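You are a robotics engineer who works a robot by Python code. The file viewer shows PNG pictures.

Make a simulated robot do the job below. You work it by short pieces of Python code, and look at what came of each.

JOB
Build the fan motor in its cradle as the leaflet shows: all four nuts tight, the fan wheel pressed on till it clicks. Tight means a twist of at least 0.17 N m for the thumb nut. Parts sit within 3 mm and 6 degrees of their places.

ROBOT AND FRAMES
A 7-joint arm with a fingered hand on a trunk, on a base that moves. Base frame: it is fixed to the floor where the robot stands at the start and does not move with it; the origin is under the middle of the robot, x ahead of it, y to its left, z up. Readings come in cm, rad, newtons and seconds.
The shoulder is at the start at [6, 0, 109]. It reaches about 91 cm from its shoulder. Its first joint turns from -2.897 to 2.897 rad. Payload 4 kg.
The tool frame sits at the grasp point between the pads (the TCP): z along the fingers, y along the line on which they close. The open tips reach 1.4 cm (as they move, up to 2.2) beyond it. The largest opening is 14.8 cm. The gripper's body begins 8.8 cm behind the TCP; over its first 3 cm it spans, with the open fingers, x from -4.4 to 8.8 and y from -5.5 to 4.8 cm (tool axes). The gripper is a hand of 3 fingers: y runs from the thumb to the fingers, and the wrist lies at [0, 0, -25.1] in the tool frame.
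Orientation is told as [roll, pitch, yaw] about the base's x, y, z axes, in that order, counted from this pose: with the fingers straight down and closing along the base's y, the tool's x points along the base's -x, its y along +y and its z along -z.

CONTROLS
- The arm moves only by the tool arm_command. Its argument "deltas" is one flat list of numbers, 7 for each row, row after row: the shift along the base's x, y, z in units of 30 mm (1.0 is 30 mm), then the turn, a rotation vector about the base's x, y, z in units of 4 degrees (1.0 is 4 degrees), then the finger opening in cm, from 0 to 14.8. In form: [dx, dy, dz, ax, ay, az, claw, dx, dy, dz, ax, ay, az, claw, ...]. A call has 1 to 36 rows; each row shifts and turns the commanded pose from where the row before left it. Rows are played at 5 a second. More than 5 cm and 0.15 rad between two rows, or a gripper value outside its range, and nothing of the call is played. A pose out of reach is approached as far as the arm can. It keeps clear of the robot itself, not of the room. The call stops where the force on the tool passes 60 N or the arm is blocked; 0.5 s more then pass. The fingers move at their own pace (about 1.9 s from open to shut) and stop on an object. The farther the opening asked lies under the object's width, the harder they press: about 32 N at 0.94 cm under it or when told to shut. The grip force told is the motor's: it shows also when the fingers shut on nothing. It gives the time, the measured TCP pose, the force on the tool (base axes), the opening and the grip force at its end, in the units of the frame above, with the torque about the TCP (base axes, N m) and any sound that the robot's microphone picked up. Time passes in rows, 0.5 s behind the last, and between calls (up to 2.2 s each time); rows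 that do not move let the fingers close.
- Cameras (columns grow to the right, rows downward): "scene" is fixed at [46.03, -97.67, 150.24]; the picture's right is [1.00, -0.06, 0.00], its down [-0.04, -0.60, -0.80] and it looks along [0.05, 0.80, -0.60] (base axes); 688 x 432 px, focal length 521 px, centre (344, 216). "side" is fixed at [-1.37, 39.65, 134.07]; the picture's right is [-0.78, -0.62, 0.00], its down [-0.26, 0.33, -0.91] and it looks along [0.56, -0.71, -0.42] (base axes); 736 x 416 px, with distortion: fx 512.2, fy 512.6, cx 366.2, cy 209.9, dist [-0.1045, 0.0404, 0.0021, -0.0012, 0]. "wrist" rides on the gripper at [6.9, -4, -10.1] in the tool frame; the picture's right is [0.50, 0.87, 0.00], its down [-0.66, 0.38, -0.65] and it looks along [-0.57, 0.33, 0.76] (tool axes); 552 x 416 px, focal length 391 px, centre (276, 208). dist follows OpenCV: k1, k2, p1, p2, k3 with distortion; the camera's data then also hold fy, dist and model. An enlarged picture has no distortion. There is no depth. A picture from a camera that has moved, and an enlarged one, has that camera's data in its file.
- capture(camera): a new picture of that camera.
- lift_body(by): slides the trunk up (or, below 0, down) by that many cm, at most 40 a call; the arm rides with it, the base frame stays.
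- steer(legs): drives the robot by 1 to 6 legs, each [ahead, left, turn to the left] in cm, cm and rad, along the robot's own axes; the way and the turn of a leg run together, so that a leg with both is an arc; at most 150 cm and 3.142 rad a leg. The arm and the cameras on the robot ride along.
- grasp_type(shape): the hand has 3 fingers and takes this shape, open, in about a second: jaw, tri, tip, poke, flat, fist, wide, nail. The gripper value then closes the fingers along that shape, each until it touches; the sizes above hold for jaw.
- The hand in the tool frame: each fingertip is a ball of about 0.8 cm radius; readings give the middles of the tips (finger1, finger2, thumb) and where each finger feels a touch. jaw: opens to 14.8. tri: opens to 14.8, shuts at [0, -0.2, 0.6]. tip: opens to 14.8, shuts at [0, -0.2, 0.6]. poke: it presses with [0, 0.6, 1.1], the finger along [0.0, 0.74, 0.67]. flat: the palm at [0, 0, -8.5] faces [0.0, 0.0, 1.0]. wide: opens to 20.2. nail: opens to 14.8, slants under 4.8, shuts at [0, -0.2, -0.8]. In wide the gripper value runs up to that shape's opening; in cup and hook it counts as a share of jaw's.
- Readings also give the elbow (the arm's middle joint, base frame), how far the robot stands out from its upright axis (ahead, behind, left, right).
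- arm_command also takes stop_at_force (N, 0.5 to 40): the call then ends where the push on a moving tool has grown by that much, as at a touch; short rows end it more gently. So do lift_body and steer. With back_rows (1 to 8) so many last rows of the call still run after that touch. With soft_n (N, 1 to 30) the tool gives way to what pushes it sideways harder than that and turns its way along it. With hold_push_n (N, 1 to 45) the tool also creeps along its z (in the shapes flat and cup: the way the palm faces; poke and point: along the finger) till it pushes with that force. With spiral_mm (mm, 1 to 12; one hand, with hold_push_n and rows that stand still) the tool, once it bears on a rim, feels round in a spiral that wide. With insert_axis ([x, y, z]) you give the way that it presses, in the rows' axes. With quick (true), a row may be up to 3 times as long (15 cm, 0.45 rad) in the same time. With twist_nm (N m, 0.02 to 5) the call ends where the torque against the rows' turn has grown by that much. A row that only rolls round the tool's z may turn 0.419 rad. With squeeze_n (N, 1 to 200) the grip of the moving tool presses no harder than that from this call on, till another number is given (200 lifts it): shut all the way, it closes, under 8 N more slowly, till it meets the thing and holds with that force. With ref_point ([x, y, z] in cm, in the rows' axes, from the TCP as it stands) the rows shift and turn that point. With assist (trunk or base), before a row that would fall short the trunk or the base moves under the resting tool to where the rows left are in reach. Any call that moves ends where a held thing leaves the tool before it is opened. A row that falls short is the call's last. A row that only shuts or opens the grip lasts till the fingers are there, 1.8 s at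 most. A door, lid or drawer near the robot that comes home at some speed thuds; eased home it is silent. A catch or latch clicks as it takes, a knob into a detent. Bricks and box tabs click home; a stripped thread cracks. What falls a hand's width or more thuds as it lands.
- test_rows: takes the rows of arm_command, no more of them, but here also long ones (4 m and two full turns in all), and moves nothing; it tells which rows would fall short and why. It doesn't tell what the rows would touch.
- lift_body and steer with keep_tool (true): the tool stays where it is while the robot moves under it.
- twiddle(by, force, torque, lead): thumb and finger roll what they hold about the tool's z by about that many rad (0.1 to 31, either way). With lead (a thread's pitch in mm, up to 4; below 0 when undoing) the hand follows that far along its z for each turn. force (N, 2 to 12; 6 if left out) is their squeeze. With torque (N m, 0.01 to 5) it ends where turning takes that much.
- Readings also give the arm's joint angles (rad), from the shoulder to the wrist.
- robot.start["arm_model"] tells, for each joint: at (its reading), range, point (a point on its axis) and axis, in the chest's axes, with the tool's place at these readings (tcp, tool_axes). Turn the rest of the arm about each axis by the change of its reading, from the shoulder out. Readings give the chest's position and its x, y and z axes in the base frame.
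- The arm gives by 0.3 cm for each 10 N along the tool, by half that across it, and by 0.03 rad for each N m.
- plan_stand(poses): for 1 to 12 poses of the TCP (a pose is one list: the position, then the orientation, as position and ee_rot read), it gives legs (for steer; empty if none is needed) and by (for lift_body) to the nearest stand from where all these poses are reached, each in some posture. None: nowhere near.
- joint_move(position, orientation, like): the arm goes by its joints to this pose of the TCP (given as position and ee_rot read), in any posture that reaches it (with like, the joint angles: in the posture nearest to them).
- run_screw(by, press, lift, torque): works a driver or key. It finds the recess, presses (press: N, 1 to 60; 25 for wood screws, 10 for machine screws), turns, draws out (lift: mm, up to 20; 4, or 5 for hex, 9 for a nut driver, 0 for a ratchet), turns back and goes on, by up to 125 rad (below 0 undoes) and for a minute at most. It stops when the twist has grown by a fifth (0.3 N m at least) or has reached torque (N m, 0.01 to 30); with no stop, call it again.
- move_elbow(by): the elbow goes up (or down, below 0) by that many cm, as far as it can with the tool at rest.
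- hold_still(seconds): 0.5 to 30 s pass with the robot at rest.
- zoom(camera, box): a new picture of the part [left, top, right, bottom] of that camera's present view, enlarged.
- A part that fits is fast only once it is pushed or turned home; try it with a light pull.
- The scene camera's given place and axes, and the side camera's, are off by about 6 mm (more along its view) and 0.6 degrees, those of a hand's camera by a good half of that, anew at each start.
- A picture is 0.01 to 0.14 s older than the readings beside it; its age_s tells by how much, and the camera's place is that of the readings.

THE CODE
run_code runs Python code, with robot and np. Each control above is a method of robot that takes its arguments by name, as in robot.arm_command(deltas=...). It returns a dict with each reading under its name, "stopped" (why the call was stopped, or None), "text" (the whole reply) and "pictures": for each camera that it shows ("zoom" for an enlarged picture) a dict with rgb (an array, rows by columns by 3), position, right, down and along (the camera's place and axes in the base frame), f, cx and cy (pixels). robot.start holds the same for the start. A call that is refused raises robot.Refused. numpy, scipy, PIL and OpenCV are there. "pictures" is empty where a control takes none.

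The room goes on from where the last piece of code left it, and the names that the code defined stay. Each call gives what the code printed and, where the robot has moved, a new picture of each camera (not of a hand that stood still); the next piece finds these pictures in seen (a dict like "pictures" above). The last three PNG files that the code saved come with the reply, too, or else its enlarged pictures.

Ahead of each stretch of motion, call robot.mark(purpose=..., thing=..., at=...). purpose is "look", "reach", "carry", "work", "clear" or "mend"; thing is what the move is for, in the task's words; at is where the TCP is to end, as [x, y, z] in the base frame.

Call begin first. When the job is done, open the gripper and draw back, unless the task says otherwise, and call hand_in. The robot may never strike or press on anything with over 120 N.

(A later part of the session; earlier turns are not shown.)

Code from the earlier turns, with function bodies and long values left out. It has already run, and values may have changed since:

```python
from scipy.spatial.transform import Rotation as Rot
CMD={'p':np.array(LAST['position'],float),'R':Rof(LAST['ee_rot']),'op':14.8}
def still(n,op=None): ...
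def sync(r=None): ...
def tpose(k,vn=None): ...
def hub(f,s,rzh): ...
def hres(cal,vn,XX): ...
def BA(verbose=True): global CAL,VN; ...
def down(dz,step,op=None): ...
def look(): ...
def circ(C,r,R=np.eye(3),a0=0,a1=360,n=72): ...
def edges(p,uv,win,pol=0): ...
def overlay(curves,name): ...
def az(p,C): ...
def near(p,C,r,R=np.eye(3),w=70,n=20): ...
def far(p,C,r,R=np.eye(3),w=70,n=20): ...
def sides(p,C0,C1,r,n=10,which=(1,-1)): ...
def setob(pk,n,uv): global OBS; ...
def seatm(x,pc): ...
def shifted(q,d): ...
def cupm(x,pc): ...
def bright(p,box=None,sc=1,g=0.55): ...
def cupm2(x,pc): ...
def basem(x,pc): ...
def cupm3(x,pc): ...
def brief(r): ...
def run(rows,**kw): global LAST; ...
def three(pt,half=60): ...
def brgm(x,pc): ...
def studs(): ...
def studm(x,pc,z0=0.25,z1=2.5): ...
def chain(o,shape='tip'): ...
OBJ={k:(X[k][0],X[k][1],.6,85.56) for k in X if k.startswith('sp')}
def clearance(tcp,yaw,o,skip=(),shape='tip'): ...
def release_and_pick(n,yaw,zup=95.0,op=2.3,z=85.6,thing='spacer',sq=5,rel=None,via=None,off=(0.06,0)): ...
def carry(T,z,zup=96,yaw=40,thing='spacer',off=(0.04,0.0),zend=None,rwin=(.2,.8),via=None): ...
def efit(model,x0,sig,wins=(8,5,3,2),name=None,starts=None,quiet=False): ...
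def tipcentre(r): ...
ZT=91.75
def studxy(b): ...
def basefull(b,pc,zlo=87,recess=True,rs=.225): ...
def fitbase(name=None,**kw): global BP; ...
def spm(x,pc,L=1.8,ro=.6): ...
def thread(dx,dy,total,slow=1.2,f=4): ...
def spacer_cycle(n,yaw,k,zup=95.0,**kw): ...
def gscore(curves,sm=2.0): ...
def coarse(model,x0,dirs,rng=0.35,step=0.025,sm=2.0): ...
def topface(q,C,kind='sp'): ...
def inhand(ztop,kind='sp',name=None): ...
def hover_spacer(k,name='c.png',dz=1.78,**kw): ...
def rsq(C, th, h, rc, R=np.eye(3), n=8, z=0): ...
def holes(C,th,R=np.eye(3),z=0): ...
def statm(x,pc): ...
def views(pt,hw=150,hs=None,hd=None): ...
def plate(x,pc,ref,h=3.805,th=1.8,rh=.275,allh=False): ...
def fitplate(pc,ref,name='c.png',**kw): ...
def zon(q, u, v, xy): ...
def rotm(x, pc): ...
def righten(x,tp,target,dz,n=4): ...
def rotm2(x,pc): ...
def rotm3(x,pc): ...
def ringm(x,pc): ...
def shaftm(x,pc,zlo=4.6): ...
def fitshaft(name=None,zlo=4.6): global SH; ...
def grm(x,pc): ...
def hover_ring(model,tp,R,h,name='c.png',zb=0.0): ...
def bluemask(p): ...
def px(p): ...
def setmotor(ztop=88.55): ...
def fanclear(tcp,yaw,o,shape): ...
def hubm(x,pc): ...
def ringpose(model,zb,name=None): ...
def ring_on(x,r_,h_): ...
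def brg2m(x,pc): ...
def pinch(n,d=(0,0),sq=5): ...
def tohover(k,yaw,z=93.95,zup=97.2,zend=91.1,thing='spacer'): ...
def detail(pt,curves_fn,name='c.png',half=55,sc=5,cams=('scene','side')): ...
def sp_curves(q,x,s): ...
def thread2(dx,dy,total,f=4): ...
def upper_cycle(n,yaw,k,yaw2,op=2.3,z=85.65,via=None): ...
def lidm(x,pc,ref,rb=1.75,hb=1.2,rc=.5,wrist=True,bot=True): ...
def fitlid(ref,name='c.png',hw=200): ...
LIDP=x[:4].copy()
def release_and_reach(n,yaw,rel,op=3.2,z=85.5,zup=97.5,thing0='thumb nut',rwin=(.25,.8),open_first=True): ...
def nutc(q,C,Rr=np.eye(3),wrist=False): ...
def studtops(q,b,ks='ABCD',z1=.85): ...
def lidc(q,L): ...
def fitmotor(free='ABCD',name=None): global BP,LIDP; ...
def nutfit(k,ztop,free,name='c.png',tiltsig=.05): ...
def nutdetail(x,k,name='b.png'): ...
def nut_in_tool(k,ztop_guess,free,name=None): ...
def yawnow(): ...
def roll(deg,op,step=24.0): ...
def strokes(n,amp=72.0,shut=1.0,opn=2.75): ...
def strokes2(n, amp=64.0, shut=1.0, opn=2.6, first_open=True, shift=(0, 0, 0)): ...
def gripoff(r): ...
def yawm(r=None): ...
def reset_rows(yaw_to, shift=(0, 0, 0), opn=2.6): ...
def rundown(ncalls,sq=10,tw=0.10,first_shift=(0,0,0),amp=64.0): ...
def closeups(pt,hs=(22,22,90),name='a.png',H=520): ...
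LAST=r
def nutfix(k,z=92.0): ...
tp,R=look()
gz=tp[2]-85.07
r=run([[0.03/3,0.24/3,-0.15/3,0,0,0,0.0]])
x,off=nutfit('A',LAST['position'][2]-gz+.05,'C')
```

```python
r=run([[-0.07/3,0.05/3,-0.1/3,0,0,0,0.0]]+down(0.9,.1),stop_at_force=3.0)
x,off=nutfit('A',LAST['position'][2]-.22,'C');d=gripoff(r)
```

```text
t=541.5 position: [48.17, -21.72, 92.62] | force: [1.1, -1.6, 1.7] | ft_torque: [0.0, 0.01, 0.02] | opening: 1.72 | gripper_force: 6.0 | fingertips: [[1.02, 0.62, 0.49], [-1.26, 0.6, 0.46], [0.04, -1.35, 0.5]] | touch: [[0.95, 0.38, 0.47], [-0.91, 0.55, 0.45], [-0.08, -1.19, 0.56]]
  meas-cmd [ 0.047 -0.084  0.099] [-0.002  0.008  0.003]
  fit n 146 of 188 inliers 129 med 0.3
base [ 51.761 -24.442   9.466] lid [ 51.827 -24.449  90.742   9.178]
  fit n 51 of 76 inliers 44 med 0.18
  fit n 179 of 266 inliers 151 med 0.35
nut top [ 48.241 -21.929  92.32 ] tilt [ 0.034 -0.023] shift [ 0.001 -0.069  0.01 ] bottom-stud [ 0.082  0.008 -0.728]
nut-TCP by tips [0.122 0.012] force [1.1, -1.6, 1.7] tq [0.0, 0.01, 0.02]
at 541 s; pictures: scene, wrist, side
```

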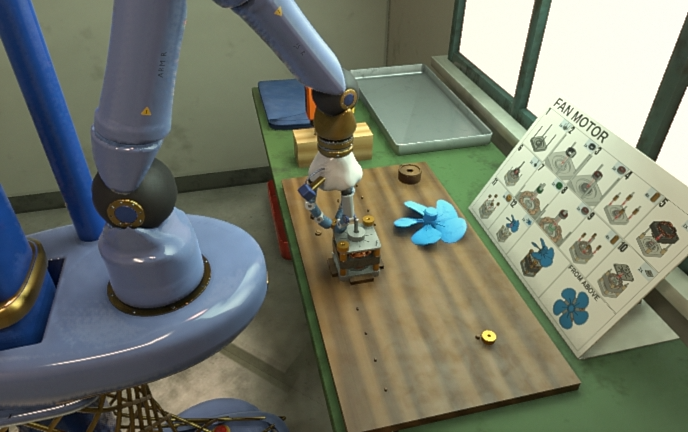

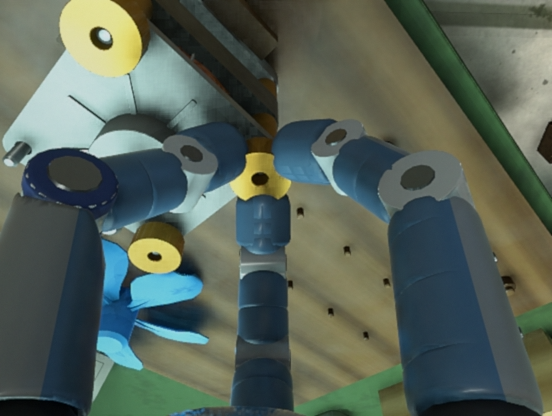

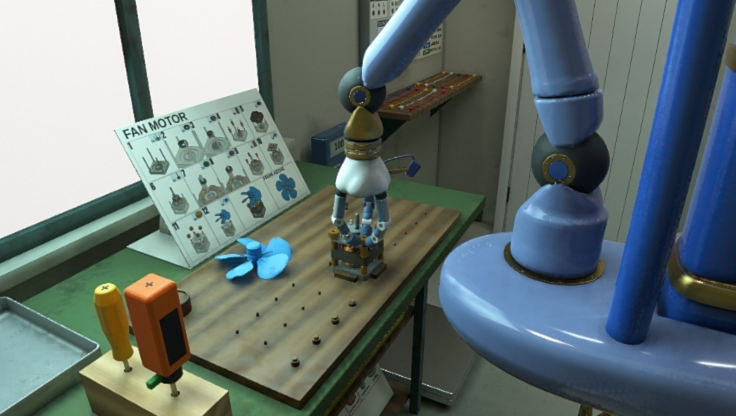

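```python
robot.mark(purpose='work',thing='thumb nut',at=[48.24,-21.85,92.4])
rows=[[0.08/3,-0.1/3,0,0,0,-8/4,0.0]]+roll(-56,0.0)+strokes2(3,shut=0.6,shift=(0,0,-0.08))
r=run(rows,squeeze_n=8,twist_nm=0.12)
print(r['stopped'],yawnow(),yawm());d=gripoff(r)
x,o=nut_in_tool('A',92.27,'C')
```

```text
t=551.9 position: [48.11, -21.73, 92.38] | force: [1.1, 0.1, 0.7] | ft_torque: [0.01, 0.0, 0.02] | opening: 1.04 | gripper_force: 7.9 | fingertips: [[1.0, 0.58, 0.43], [-1.05, 0.83, 0.61], [-0.05, -1.36, 0.67]] | touch: [[0.9, 0.33, 0.57], [-0.83, 0.63, 0.63], [0.01, -1.21, 0.58]]
  meas-cmd [-0.093  0.006 -0.061] [-0.002 -0.002  0.   ]
None -37.50000000000005 -37.47143980155584
nut-TCP by tips [ 0.053 -0.127] force [1.1, 0.1, 0.7] tq [0.01, 0.0, 0.02]
  fit n 144 of 188 inliers 121 med 0.27
base [ 51.774 -24.477   9.296] lid [ 51.798 -24.471  90.742  10.009]
  fit n 50 of 76 inliers 44 med 0.27
  fit n 188 of 266 inliers 163 med 0.46
nut top [ 48.176 -22.04   92.3  ] tilt [-0.006 -0.017] shift [ 0.148 -0.159 -0.152] bottom-stud [-0.012 -0.131 -0.75 ]
nut-tool [-0.15  -0.138  0.036] tool [ 48.326 -21.902  92.263]
at 552 s; pictures: scene, wrist, side
```

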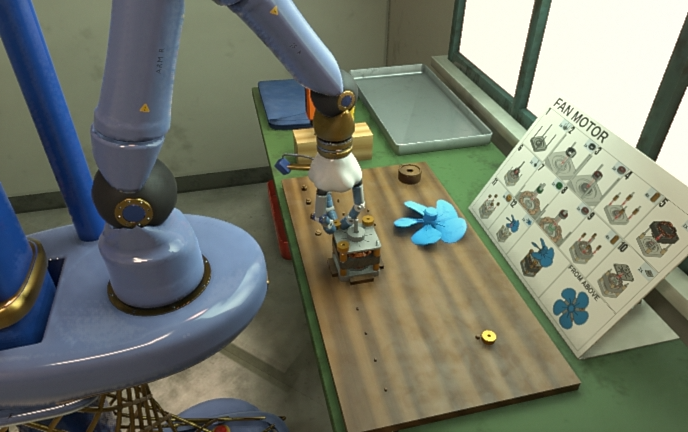

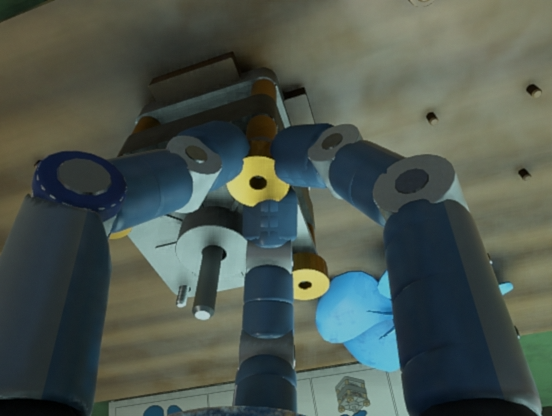

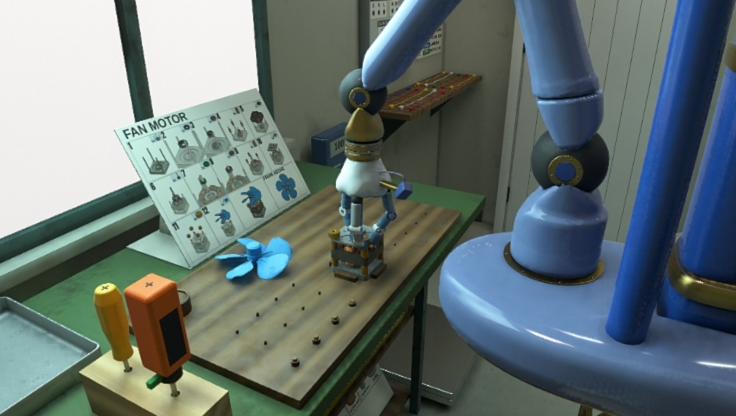

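```python
BP=np.array([LIDP[0]-0.05,LIDP[1],LIDP[3]+0.4]);fitmotor('C')
xa=nutfix('A',92.28)
closeups(np.r_[studxy(BP)['A'],91.6],(18,18,80))
```

```text
fit n 140 of 188 inliers 124 med 0.25
base [ 51.734 -24.458  10.435] lid [ 51.797 -24.473  90.742  10.071]
  fit n 91 of 128 inliers 77 med 0.35
A [ 48.182 -21.986  92.277]
at 552 s; pictures: a.png
```

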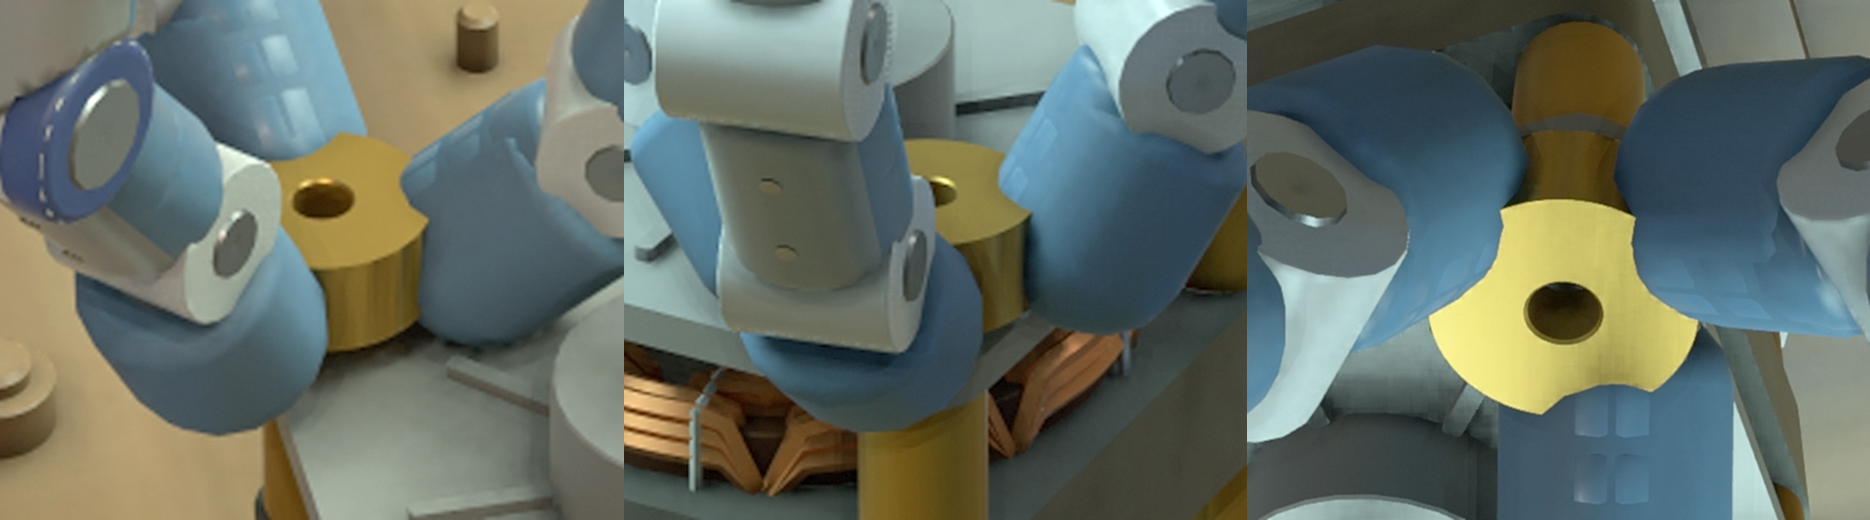

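```python
r=run(strokes2(4,shut=0.8,shift=(0.03,-0.1,0.05)),squeeze_n=8,twist_nm=0.12)
print(r['stopped'],yawnow(),yawm());d=gripoff(r)
BP=np.array([LIDP[0]-0.05,LIDP[1],LIDP[3]+0.4]);fitmotor('C');xa=nutfix('A',92.25)
closeups(np.r_[studxy(BP)['A'],91.6],(18,18,80))
```

```text
t=565.1 position: [48.06, -21.9, 92.41] | force: [-0.1, -0.9, 0.4] | ft_torque: [0.0, 0.02, 0.01] | opening: 1.8 | gripper_force: 8.1 | fingertips: [[1.29, 0.69, 0.63], [-1.46, 0.88, 0.57], [0.04, -1.59, 0.55]] | touch: [[0.81, 0.34, 0.53], [-1.06, 0.58, 0.53], [-0.01, -1.09, 0.58]]
  meas-cmd [-0.173 -0.064 -0.081] [-0.     0.003 -0.003]
None -37.500000000000085 -37.70062291960817
nut-TCP by tips [ 0.105 -0.092] force [-0.1, -0.9, 0.4] tq [0.0, 0.02, 0.01]
  fit n 149 of 188 inliers 133 med 0.29
base [ 51.754 -24.47   10.545] lid [ 51.826 -24.486  90.742   9.955]
  fit n 99 of 128 inliers 89 med 0.27
A [ 48.19  -22.01   92.227]
at 565 s; pictures: scene, wrist, side, a.png
```

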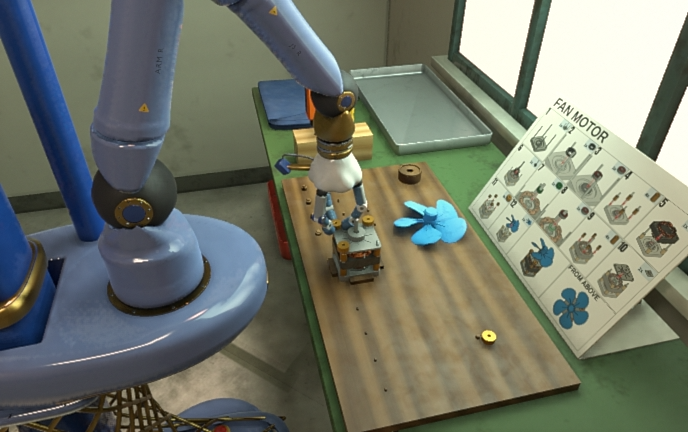

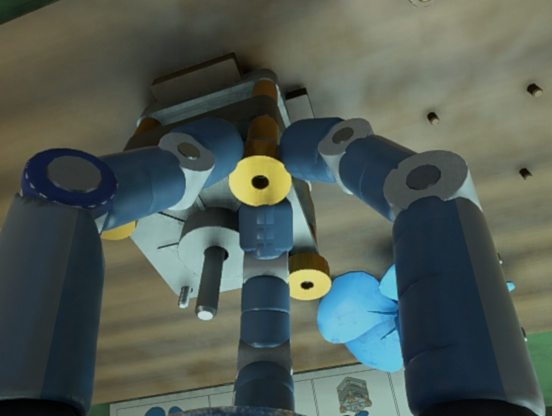

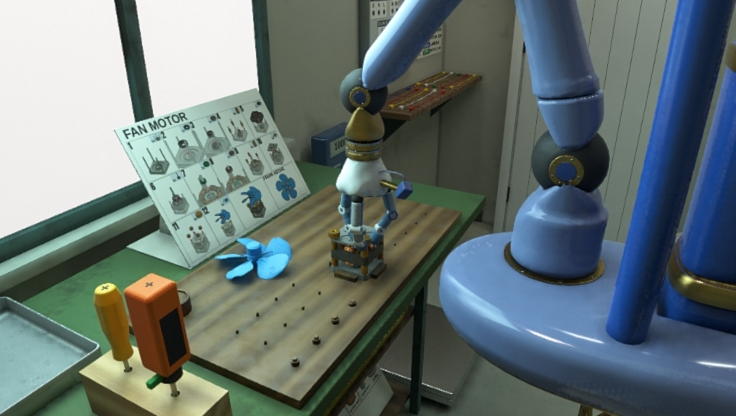

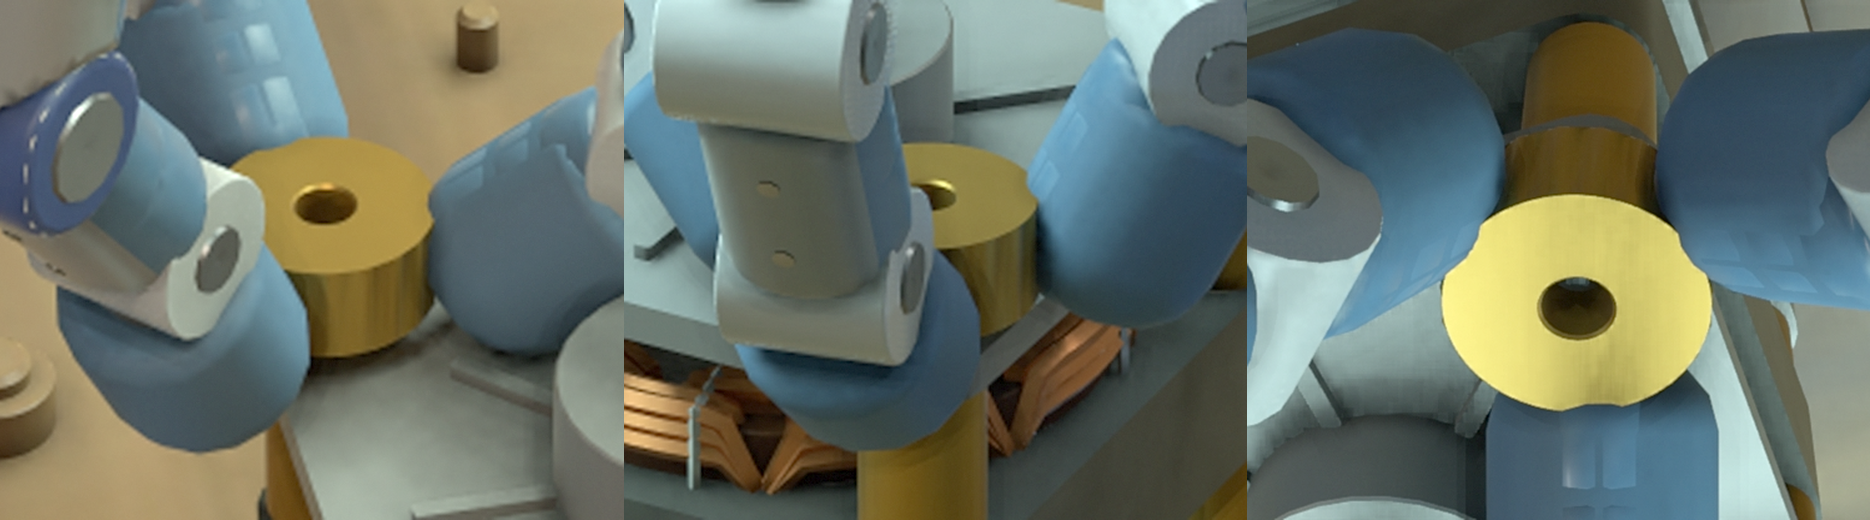

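```python
r=rundown(3,sq=9,first_shift=(0.06,-0.08,-0.03))
BP=np.array([LIDP[0]-0.05,LIDP[1],LIDP[3]+0.4]);fitmotor('C');xa=nutfix('A',92.06)
```

```text
t=578.5 position: [48.25, -21.97, 92.41] | force: [-2.2, 2.3, -0.1] | ft_torque: [0.04, 0.01, 0.03] | opening: 1.7 | gripper_force: 9.2 | fingertips: [[1.36, 0.69, 0.6], [-1.34, 0.95, 0.6], [-0.07, -1.66, 0.56]] | touch: [[0.88, 0.37, 0.6], [-0.91, 0.6, 0.55], [-0.04, -0.99, 0.56]]
  meas-cmd [-0.043 -0.054 -0.051] [ 0.001  0.002 -0.002]
nut-TCP by tips [ 0.029 -0.083] force [-2.2, 2.3, -0.1] tq [0.04, 0.01, 0.03]
t=590.6 position: [48.14, -21.88, 92.38] | force: [-0.4, -1.3, -0.2] | ft_torque: [-0.03, -0.01, 0.04] | opening: 1.42 | gripper_force: 6.5 | fingertips: [[1.27, 0.47, 0.45], [-1.3, 0.82, 0.47], [-0.08, -1.44, 0.64]] | touch: [[0.88, 0.52, 0.5], [-1.0, 0.68, 0.49], [0.06, -0.98, 0.61]]
  meas-cmd [-0.153  0.036 -0.081] [-0.003  0.001 -0.003]
nut-TCP by tips [ 0.085 -0.056] force [-0.4, -1.3, -0.2] tq [-0.03, -0.01, 0.04]
t=603.3 position: [48.12, -21.87, 92.41] | force: [-0.4, 2.4, 0.1] | ft_torque: [-0.01, 0.0, 0.05] | opening: 1.55 | gripper_force: 8.1 | fingertips: [[1.24, 0.59, 0.48], [-1.24, 0.82, 0.47], [0.04, -1.25, 0.48]] | touch: [[0.87, 0.43, 0.51], [-1.03, 0.66, 0.56], [-0.03, -0.97, 0.57]]
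  meas-cmd [-0.173  0.046 -0.051] [-0.001 -0.     0.002]
nut-TCP by tips [0.117 0.065] force [-0.4, 2.4, 0.1] tq [-0.01, 0.0, 0.05]
2 None -37.500000000000206 -37.35684824252968
  fit n 147 of 188 inliers 127 med 0.27
base [ 51.777 -24.475  10.471] lid [ 51.866 -24.49   90.742   9.56 ]
  fit n 86 of 128 inliers 77 med 0.29
A [ 48.251 -21.989  92.089]
at 603 s; pictures: scene, wrist, side, 865_zoom.png, 866_zoom.png, 867_zoom.png
```

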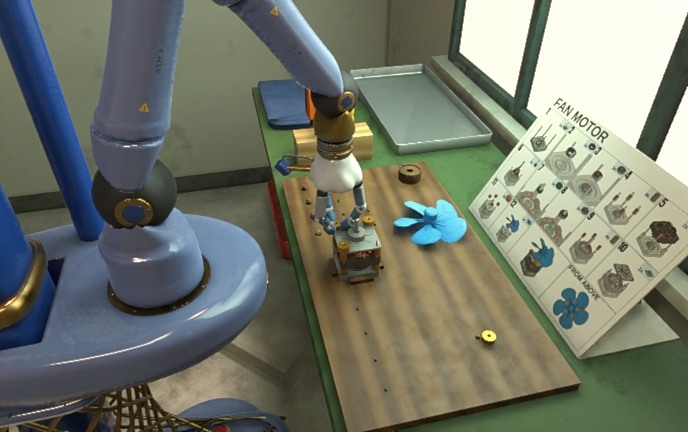

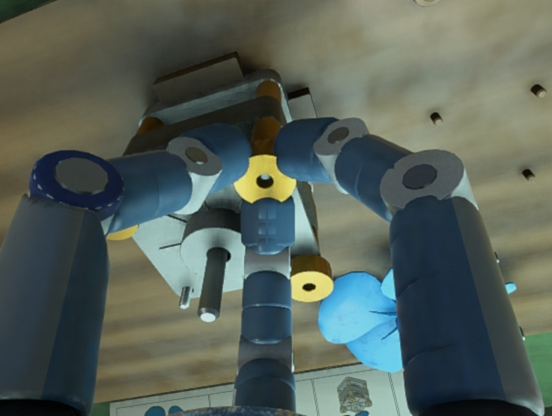

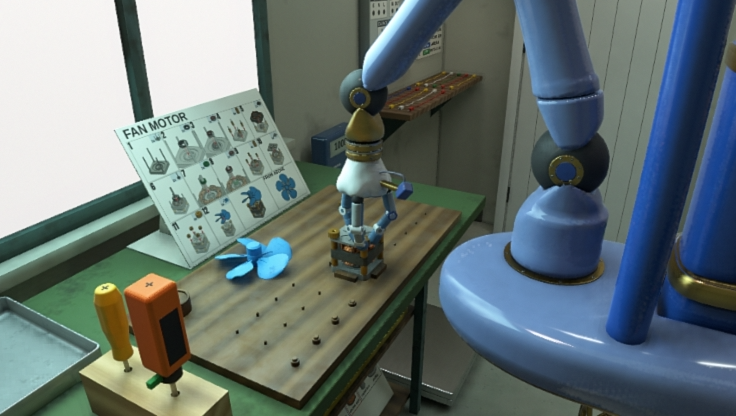

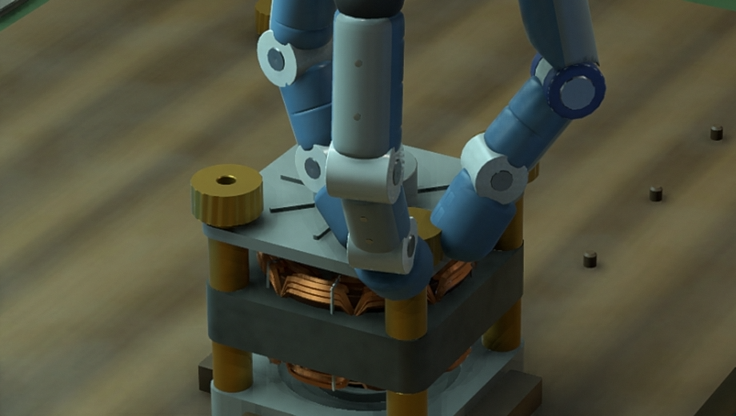

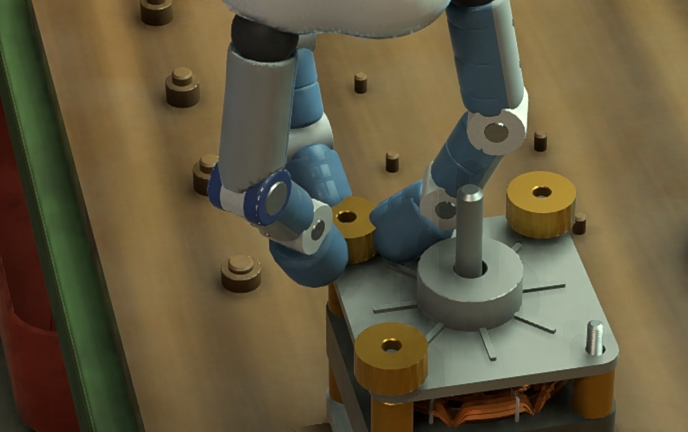

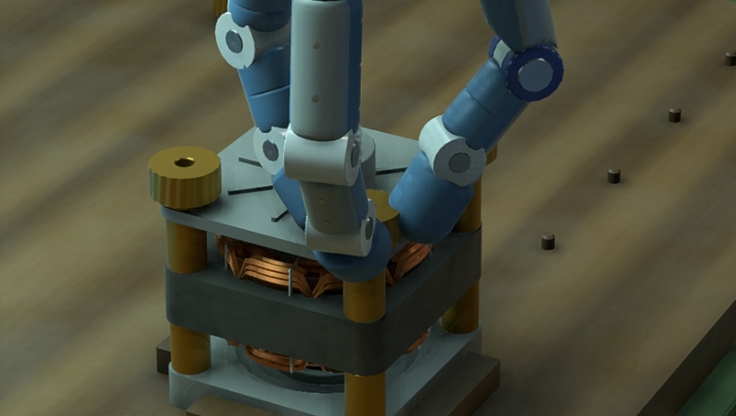

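```python
r=rundown(1,sq=9,first_shift=(0.06,0.02,-0.07))
def single(hi,amp=64,sq=14,tw=0.21,step=10.7,shift=(0,0,0)):
    r=run(reset_rows(hi,shift) if np.linalg.norm(shift)>0.03 or abs(yawnow()+amp-hi)>1 else [[0,0,0,0,0,0,2.6]]+roll(amp,2.6))
    r=run([[0,0,0,0,0,0,0.0]]+roll(-amp,0.0,step),squeeze_n=sq,twist_nm=tw);gripoff(r);return r
for i in range(6):
    r=single(26.5,sq=12,tw=0.09,step=16.01)
    if r['stopped'] or 'heard' in r['text'] or r['ft_torque'][2]>0.085: break
print(i,r['stopped'],yawm())
```

```text
t=616.2 position: [48.35, -21.79, 92.26] | force: [-2.7, -0.2, 0.0] | ft_torque: [0.01, 0.0, -0.01] | opening: 1.73 | gripper_force: 8.9 | fingertips: [[1.24, 0.67, 0.59], [-1.31, 0.7, 0.52], [-0.06, -1.46, 0.5]] | touch: [[0.98, 0.48, 0.49], [-0.9, 0.48, 0.5], [0.03, -1.07, 0.53]]
  meas-cmd [-0.003  0.106 -0.131] [ 0.001  0.002 -0.001]
nut-TCP by tips [ 0.029 -0.033] force [-2.7, -0.2, 0.0] tq [0.01, 0.0, -0.01]
0 None -37.500000000000234 -37.52873558106892
t=618.3 position: [48.34, -21.76, 92.27] | force: [0.2, 0.9, 0.2] | ft_torque: [0.0, -0.01, 0.0] | opening: 2.63 | gripper_force: 0.1 | fingertips: [[1.8, 1.04, 0.54], [-1.8, 1.0, 0.61], [0.07, -2.11, 0.59]]
  meas-cmd [-0.013  0.136 -0.121] [0.    0.001 0.006]
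t=620.4 position: [48.35, -21.8, 92.29] | force: [-0.3, -0.7, -0.1] | ft_torque: [0.02, 0.01, 0.02] | opening: 1.78 | gripper_force: 12.0 | fingertips: [[1.41, 0.83, 0.66], [-1.27, 0.79, 0.64], [0.01, -1.61, 0.51]] | touch: [[1.08, 0.54, 0.63], [-0.9, 0.48, 0.53], [0.03, -1.08, 0.49]]
  meas-cmd [-0.003  0.096 -0.101] [0.003 0.002 0.004]
nut-TCP by tips [-0.084  0.026] force [-0.3, -0.7, -0.1] tq [0.02, 0.01, 0.02]
t=622.5 position: [48.19, -21.93, 92.3] | force: [0.2, -0.3, -0.1] | ft_torque: [0.01, 0.01, -0.02] | opening: 2.53 | gripper_force: 0.1 | fingertips: [[1.81, 1.03, 0.58], [-1.81, 0.94, 0.55], [-0.01, -2.06, 0.63]]
  meas-cmd [-0.163 -0.034 -0.091] [0.001 0.004 0.004]
t=624.9 position: [48.31, -21.97, 92.16] | force: [0.5, -1.8, 0.0] | ft_torque: [-0.03, -0.02, 0.08] | opening: 1.38 | gripper_force: 12.0 | fingertips: [[1.25, 0.56, 0.45], [-0.93, 0.69, 0.48], [0.03, -1.28, 0.54]] | touch: [[1.16, 0.42, 0.48], [-0.79, 0.66, 0.54], [0.09, -1.07, 0.46]]
  meas-cmd [-0.043 -0.074 -0.231] [ 0.002 -0.001 -0.003]
nut-TCP by tips [-0.106  0.061] force [0.5, -1.8, 0.0] tq [-0.03, -0.02, 0.08]
t=627.0 position: [48.15, -22.0, 92.32] | force: [-0.2, 0.0, 0.2] | ft_torque: [0.03, -0.01, 0.05] | opening: 2.69 | gripper_force: 0.0 | fingertips: [[1.87, 0.97, 0.58], [-1.77, 1.15, 0.61], [0.01, -2.07, 0.54]]
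  meas-cmd [-0.203 -0.104 -0.071] [0.003 0.006 0.002]
t=629.3 position: [48.21, -21.87, 92.36] | force: [-0.7, -0.3, 0.9] | ft_torque: [0.0, 0.04, 0.21] | opening: 1.86 | gripper_force: 11.8 | fingertips: [[1.58, 0.53, 0.49], [-1.24, 1.14, 0.44], [-0.04, -1.67, 0.45]] | touch: [[1.13, 0.27, 0.55], [-0.85, 0.7, 0.51], [0.09, -0.94, 0.48]] | stopped in row 5: the torque grew by the amount asked; the commanded pose is now the measured one
  meas-cmd [-0.143  0.026 -0.031] [0.003 0.001 0.037]
nut-TCP by tips [ 0.01  -0.002] force [-0.7, -0.3, 0.9] tq [0.0, 0.04, 0.21]
2 stopped in row 5: the torque grew by the amount asked; the commanded pose is now the measured one -35.35149595957179
at 629 s; pictures: scene, wrist, side
```

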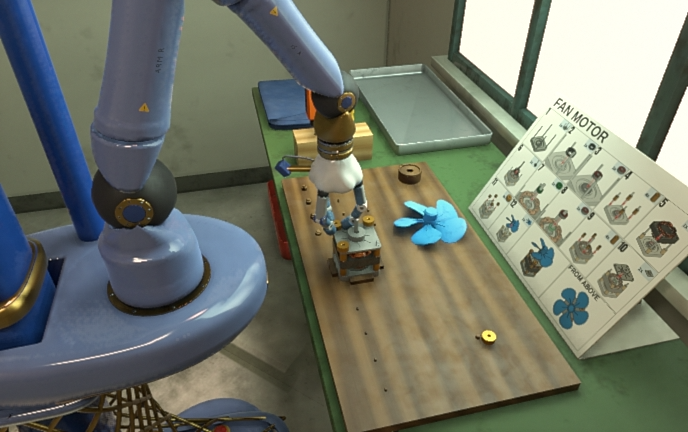

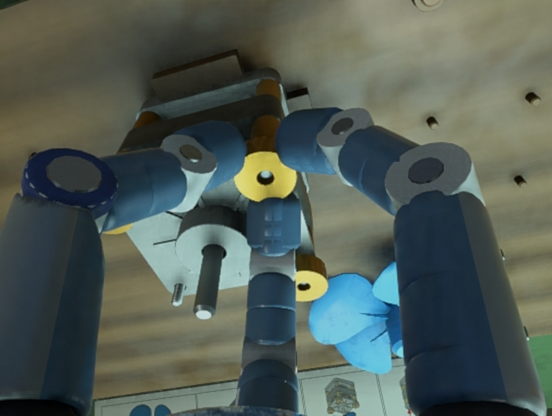

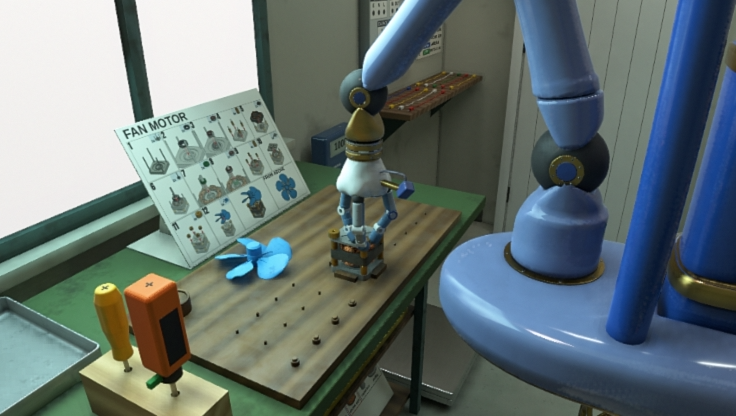

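```python
for i in range(3):
    r=robot.hold_still(seconds=0.5);print(r['t'],r['position'],r['ft_torque'],r.get('mean force'),r['fingertips'],[s for s in r['text'].split('\n') if 'heard' in s or 'stopped' in s])
LAST=r
```

```text
629.9 [48.21, -21.86, 92.37] [0.0, 0.01, 0.25] [0.07, 1.07, 0.73] [[1.57, 0.7, 0.5], [-1.3, 0.89, 0.47], [-0.04, -1.67, 0.45]] []
630.5 [48.21, -21.84, 92.36] [-0.01, 0.02, 0.22] [-0.45, 1.8, 1.0] [[1.46, 0.74, 0.49], [-1.32, 0.93, 0.58], [-0.04, -1.67, 0.45]] []
631.0 [48.21, -21.84, 92.36] [0.0, 0.01, 0.23] [-0.69, 2.42, 0.61] [[1.46, 0.74, 0.49], [-1.32, 0.93, 0.58], [-0.04, -1.67, 0.45]] []
at 631 s; pictures: scene, wrist, side
```

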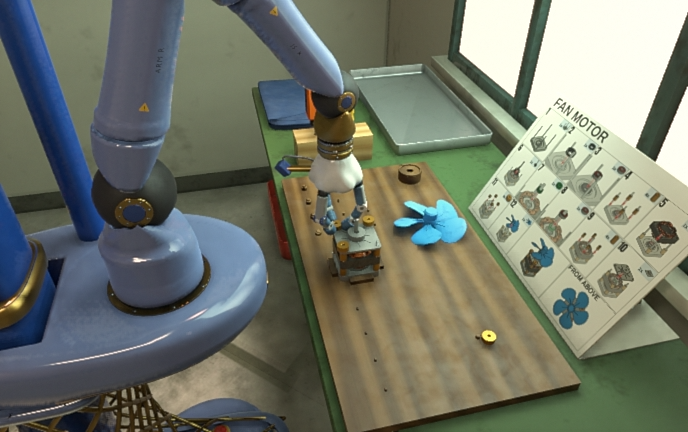

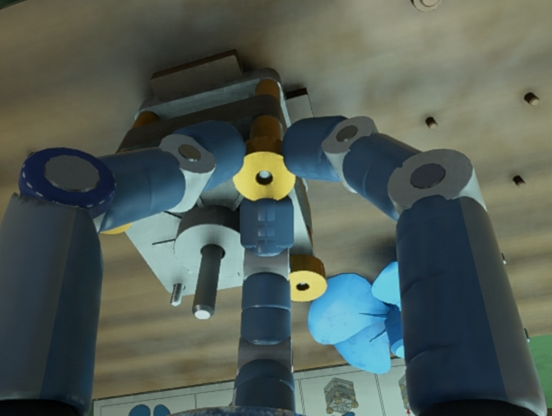

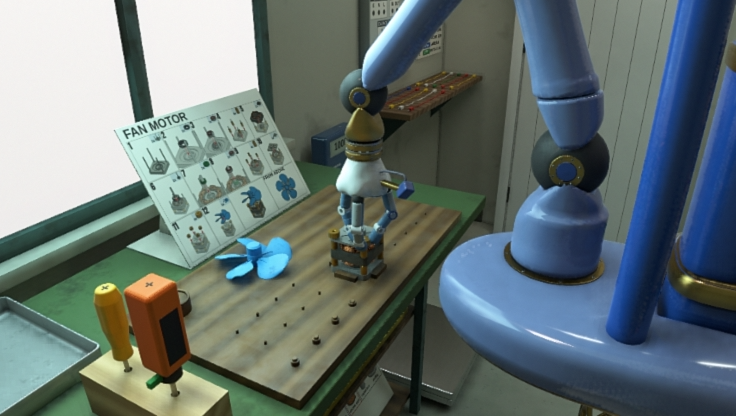

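```python
sync()
tp=release_and_reach('nut4',-65,2.6,z=85.42,zup=98)
```

```text
t=632.0 position: [48.23, -21.91, 92.34] | force: [-0.4, 0.5, 0.0] | mean force: [-0.13, 0.97, 0.51] | ft_torque: [0.0, -0.02, 0.0] | opening: 2.47 | gripper_force: 0.1 | fingertips: [[1.68, 0.95, 0.6], [-1.71, 1.02, 0.55], [-0.07, -1.87, 0.48]]
  meas-cmd [ 0.02 -0.07 -0.02] [ 0.    -0.003 -0.006]
t=636.5 position: [72.01, -43.81, 85.33] | force: [0.4, 0.4, 0.7] | ft_torque: [0.01, -0.01, 0.0] | opening: 3.03 | gripper_force: 0.0 | fingertips: [[2.0, 1.15, 0.65], [-2.0, 1.11, 0.61], [-0.06, -2.46, 0.61]]
  meas-cmd [ 0.108 -0.142 -0.21 ] [ 0.003  0.003 -0.004]
tool-part [ 0.081 -0.201] 85.37306548057501
at 636 s; pictures: scene, wrist, side
```

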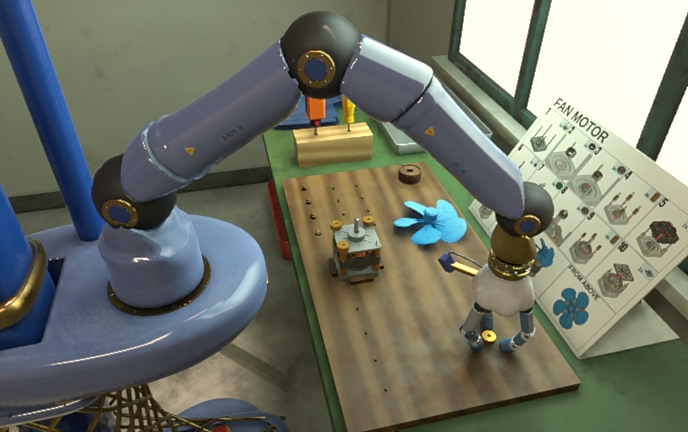

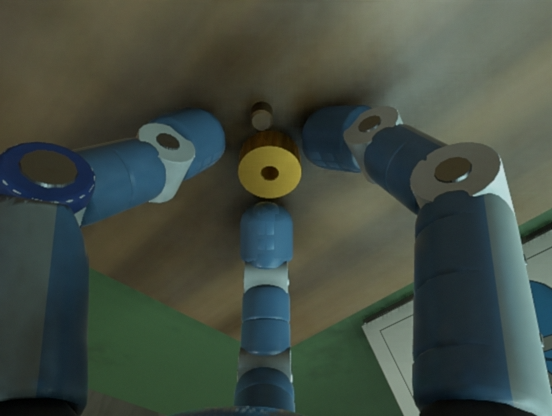

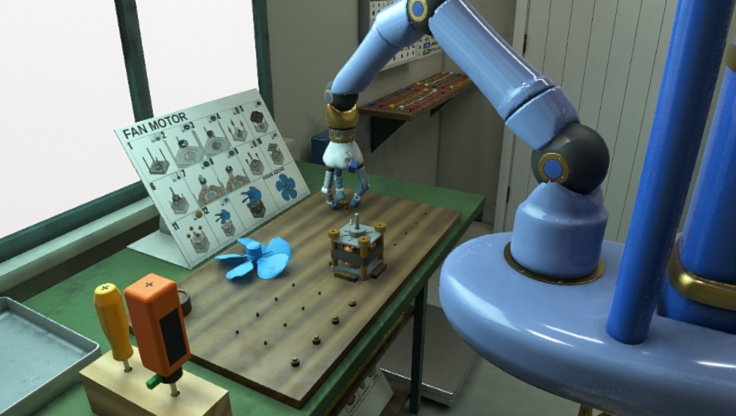

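```python
r=run([[-0.08/3,0.17/3,0.05/3,0,0,0,CMD['op']]]+still(3,0.0),squeeze_n=6);OBJ.pop('nut4',None)
tp,R=look();gz=tp[2]-85.07;print(gz,tipcentre(r))
BP=np.array([LIDP[0]-0.05,LIDP[1],LIDP[3]+0.4]);fitmotor('C')
NP={k:nutfix(k) for k in 'ABD'};print(studxy(BP), NP['B']+NP['D']-NP['A'])
```

```text
t=637.8 position: [71.86, -43.6, 85.4] | force: [0.0, 0.4, 1.0] | mean force: [-0.28, -0.3, 0.56] | ft_torque: [0.03, -0.01, 0.01] | opening: 1.76 | gripper_force: 6.4 | fingertips: [[1.38, 0.88, 0.65], [-1.5, 0.78, 0.53], [-0.05, -1.61, 0.66]] | touch: [[0.84, 0.7, 0.65], [-0.98, 0.49, 0.57], [0.13, -1.02, 0.64]]
  meas-cmd [ 0.038 -0.102 -0.19 ] [ 0.003  0.003 -0.004]
0.3581479655377393 [-0.032  0.036]
  fit n 170 of 188 inliers 152 med 0.28
base [ 51.756 -24.466   9.967] lid [ 51.838 -24.47   90.742   9.189]
  fit n 128 of 128 inliers 116 med 0.24
A [ 48.238 -21.926  92.015]
  fit n 127 of 128 inliers 119 med 0.24
B [ 54.35  -20.908  92.012]
  fit n 126 of 128 inliers 122 med 0.25
D [ 49.241 -28.048  92.009]
{'A': array([ 48.162, -21.947]), 'B': array([ 54.275, -20.873]), 'C': array([ 55.349, -26.985]), 'D': array([ 49.237, -28.059])} [ 55.353 -27.03   92.006]
at 638 s; pictures: scene, wrist, side, 892_zoom.png, 893_zoom.png, 894_zoom.png
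```

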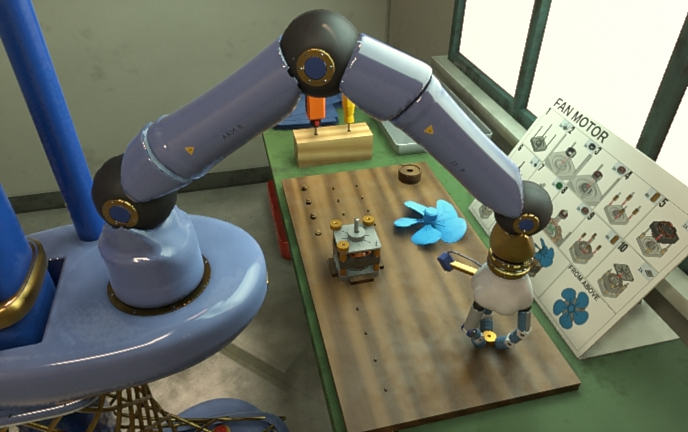

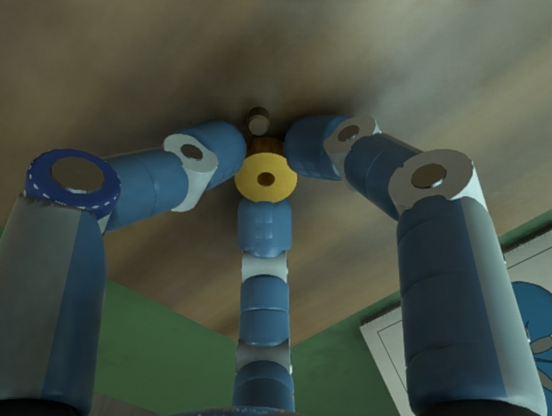

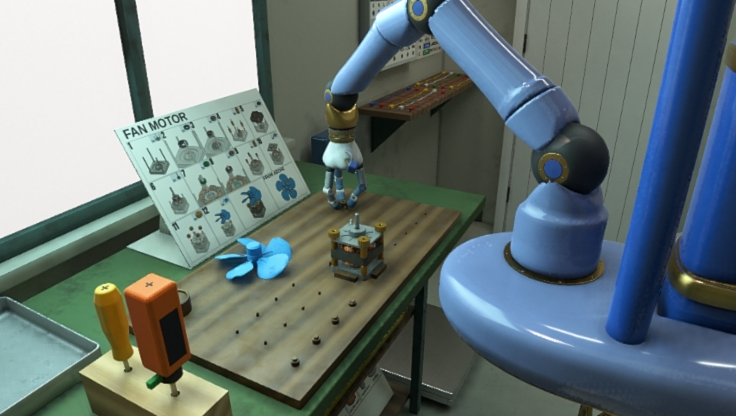

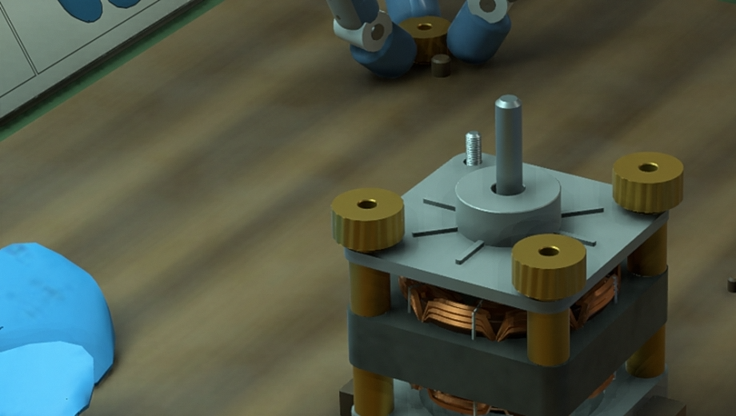

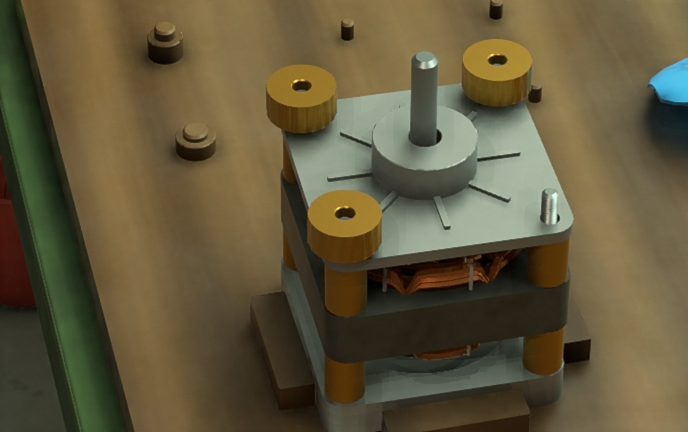

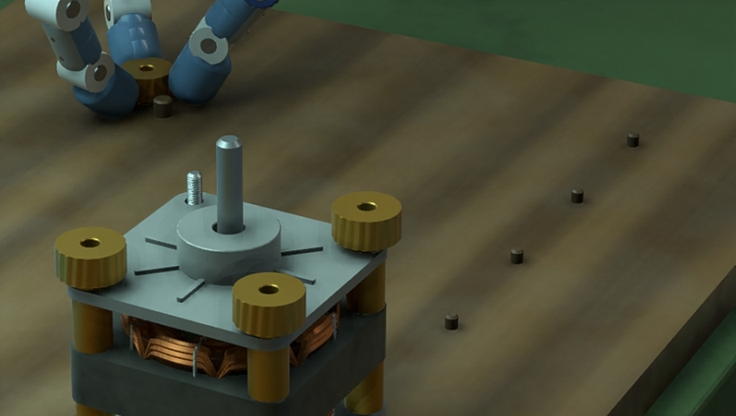

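```python
BP=np.array([51.785,-24.465,9.46])
r=tohover('C',-65,z=ZT+0.3+1.3+gz+.12,zup=96.5,zend=92.6,thing='thumb nut')
x,off=nutfit('C',LAST['position'][2]-gz,'C');nutdetail(x,'C')
```

```text
t=641.2 position: [55.21, -27.15, 93.64] | force: [0.1, 0.0, -0.3] | ft_torque: [0.0, 0.01, -0.01] | opening: 1.85 | gripper_force: 5.6 | fingertips: [[1.38, 0.76, 0.54], [-1.5, 0.78, 0.53], [-0.05, -1.61, 0.66]] | touch: [[0.91, 0.6, 0.52], [-0.96, 0.5, 0.54], [0.08, -0.97, 0.57]]
  meas-cmd [-0.109 -0.146 -0.188] [-0.    -0.002 -0.003]
  fit n 151 of 188 inliers 127 med 0.44
base [ 51.791 -24.486   9.316] lid [ 51.835 -24.465  90.742   9.3  ]
  fit n 29 of 76 inliers 26 med 0.2
  fit n 195 of 266 inliers 167 med 0.29
nut top [ 55.342 -27.234  93.488] tilt [ 0.    -0.011] shift [ 0.126 -0.206 -0.038] bottom-stud [ 0.001 -0.187  0.438]
at 641 s; pictures: scene, wrist, side, b.png
```

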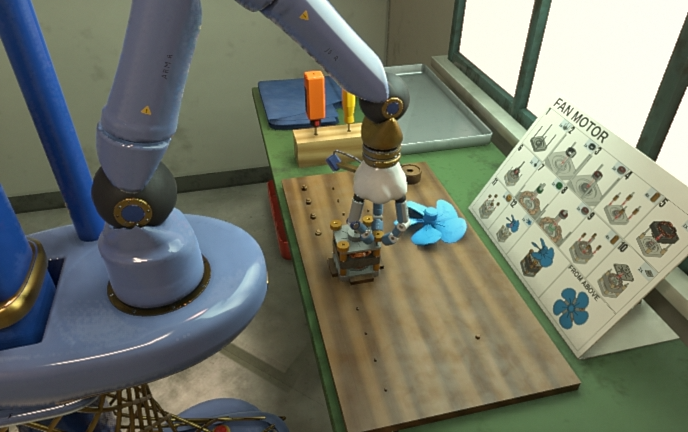

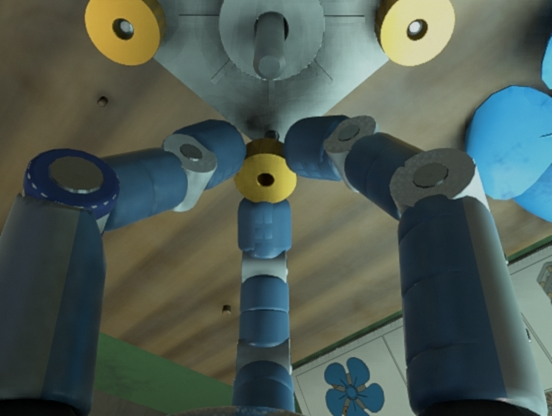

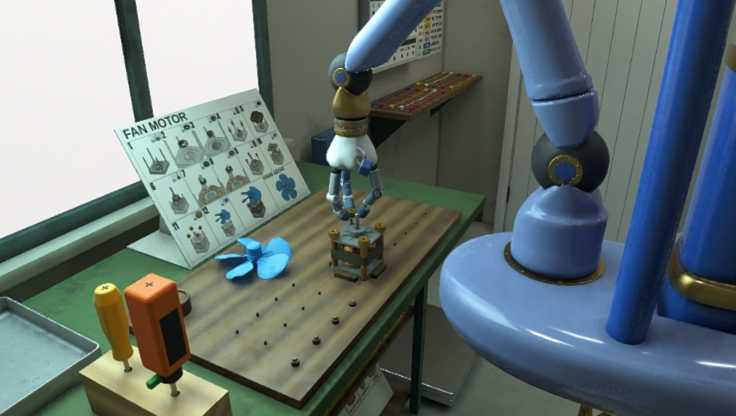

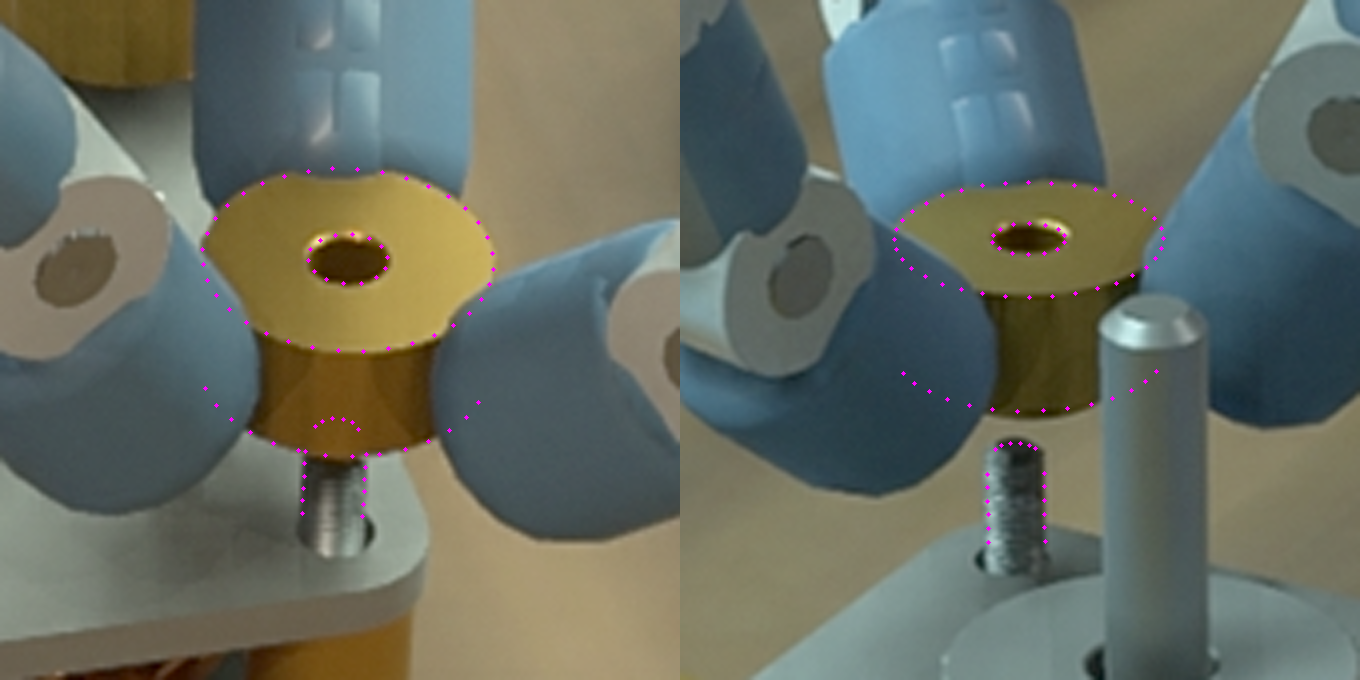

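```python
r=run([[0.0,0.19/3,-0.26/3,0,0,0,0.0]])
x,off=nutfit('C',LAST['position'][2]-.17,'C')
if np.linalg.norm(off[:2])<0.16 and off[2]>0.0:
    r=run([[-off[0]*.8/3,-off[1]*.8/3,-min(.1,off[2]*.5)/3,0,0,0,0.0]]+down(off[2]+.7,.1),stop_at_force=3.0)
    x,off=nutfit('C',LAST['position'][2]-.22,'');d=gripoff(r)
```

```text
t=641.9 position: [55.36, -27.1, 93.42] | force: [0.0, 0.4, 0.8] | ft_torque: [-0.02, -0.02, 0.03] | opening: 1.85 | gripper_force: 5.5 | fingertips: [[1.38, 0.76, 0.54], [-1.5, 0.78, 0.53], [-0.05, -1.61, 0.66]] | touch: [[0.93, 0.58, 0.5], [-0.98, 0.5, 0.61], [0.08, -0.96, 0.56]]
  meas-cmd [ 0.041 -0.286 -0.148] [-0.    -0.002 -0.003]
  fit n 147 of 188 inliers 118 med 0.33
base [ 51.779 -24.46    9.449] lid [ 51.837 -24.458  90.742   9.232]
  fit n 28 of 76 inliers 24 med 0.26
  fit n 195 of 266 inliers 166 med 0.37
nut top [ 55.389 -27.094  93.216] tilt [ 0.    -0.012] shift [ 0.091 -0.196 -0.076] bottom-stud [ 0.055 -0.083  0.166]
t=644.0 position: [55.43, -26.82, 92.96] | force: [-0.9, -0.6, -0.6] | ft_torque: [-0.02, 0.05, 0.03] | opening: 1.77 | gripper_force: 5.9 | fingertips: [[1.2, 0.54, 0.38], [-1.27, 0.74, 0.41], [-0.01, -1.26, 0.5]] | touch: [[0.91, 0.53, 0.46], [-1.01, 0.51, 0.47], [-0.05, -1.08, 0.46]] | stopped in row 8: the force on the tool changed by as much as was asked; the commanded pose now lies on the row's line, as far along as the tool got
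  meas-cmd [ 0.155 -0.072  0.342] [-0.    -0.002 -0.003]
  fit n 123 of 152 inliers 92 med 0.52
base [ 51.779 -24.46    9.449] lid [ 51.827 -24.44   90.742   9.284]
  fit n 28 of 76 inliers 27 med 0.23
  fit n 179 of 266 inliers 144 med 0.46
nut top [ 55.363 -26.877  92.754] tilt [-0.007 -0.02 ] shift [-0.035 -0.107  0.109] bottom-stud [ 0.04   0.125 -0.296]
nut-TCP by tips [ 0.118 -0.033] force [-0.9, -0.6, -0.6] tq [-0.02, 0.05, 0.03]
at 644 s; pictures: scene, wrist, side
```

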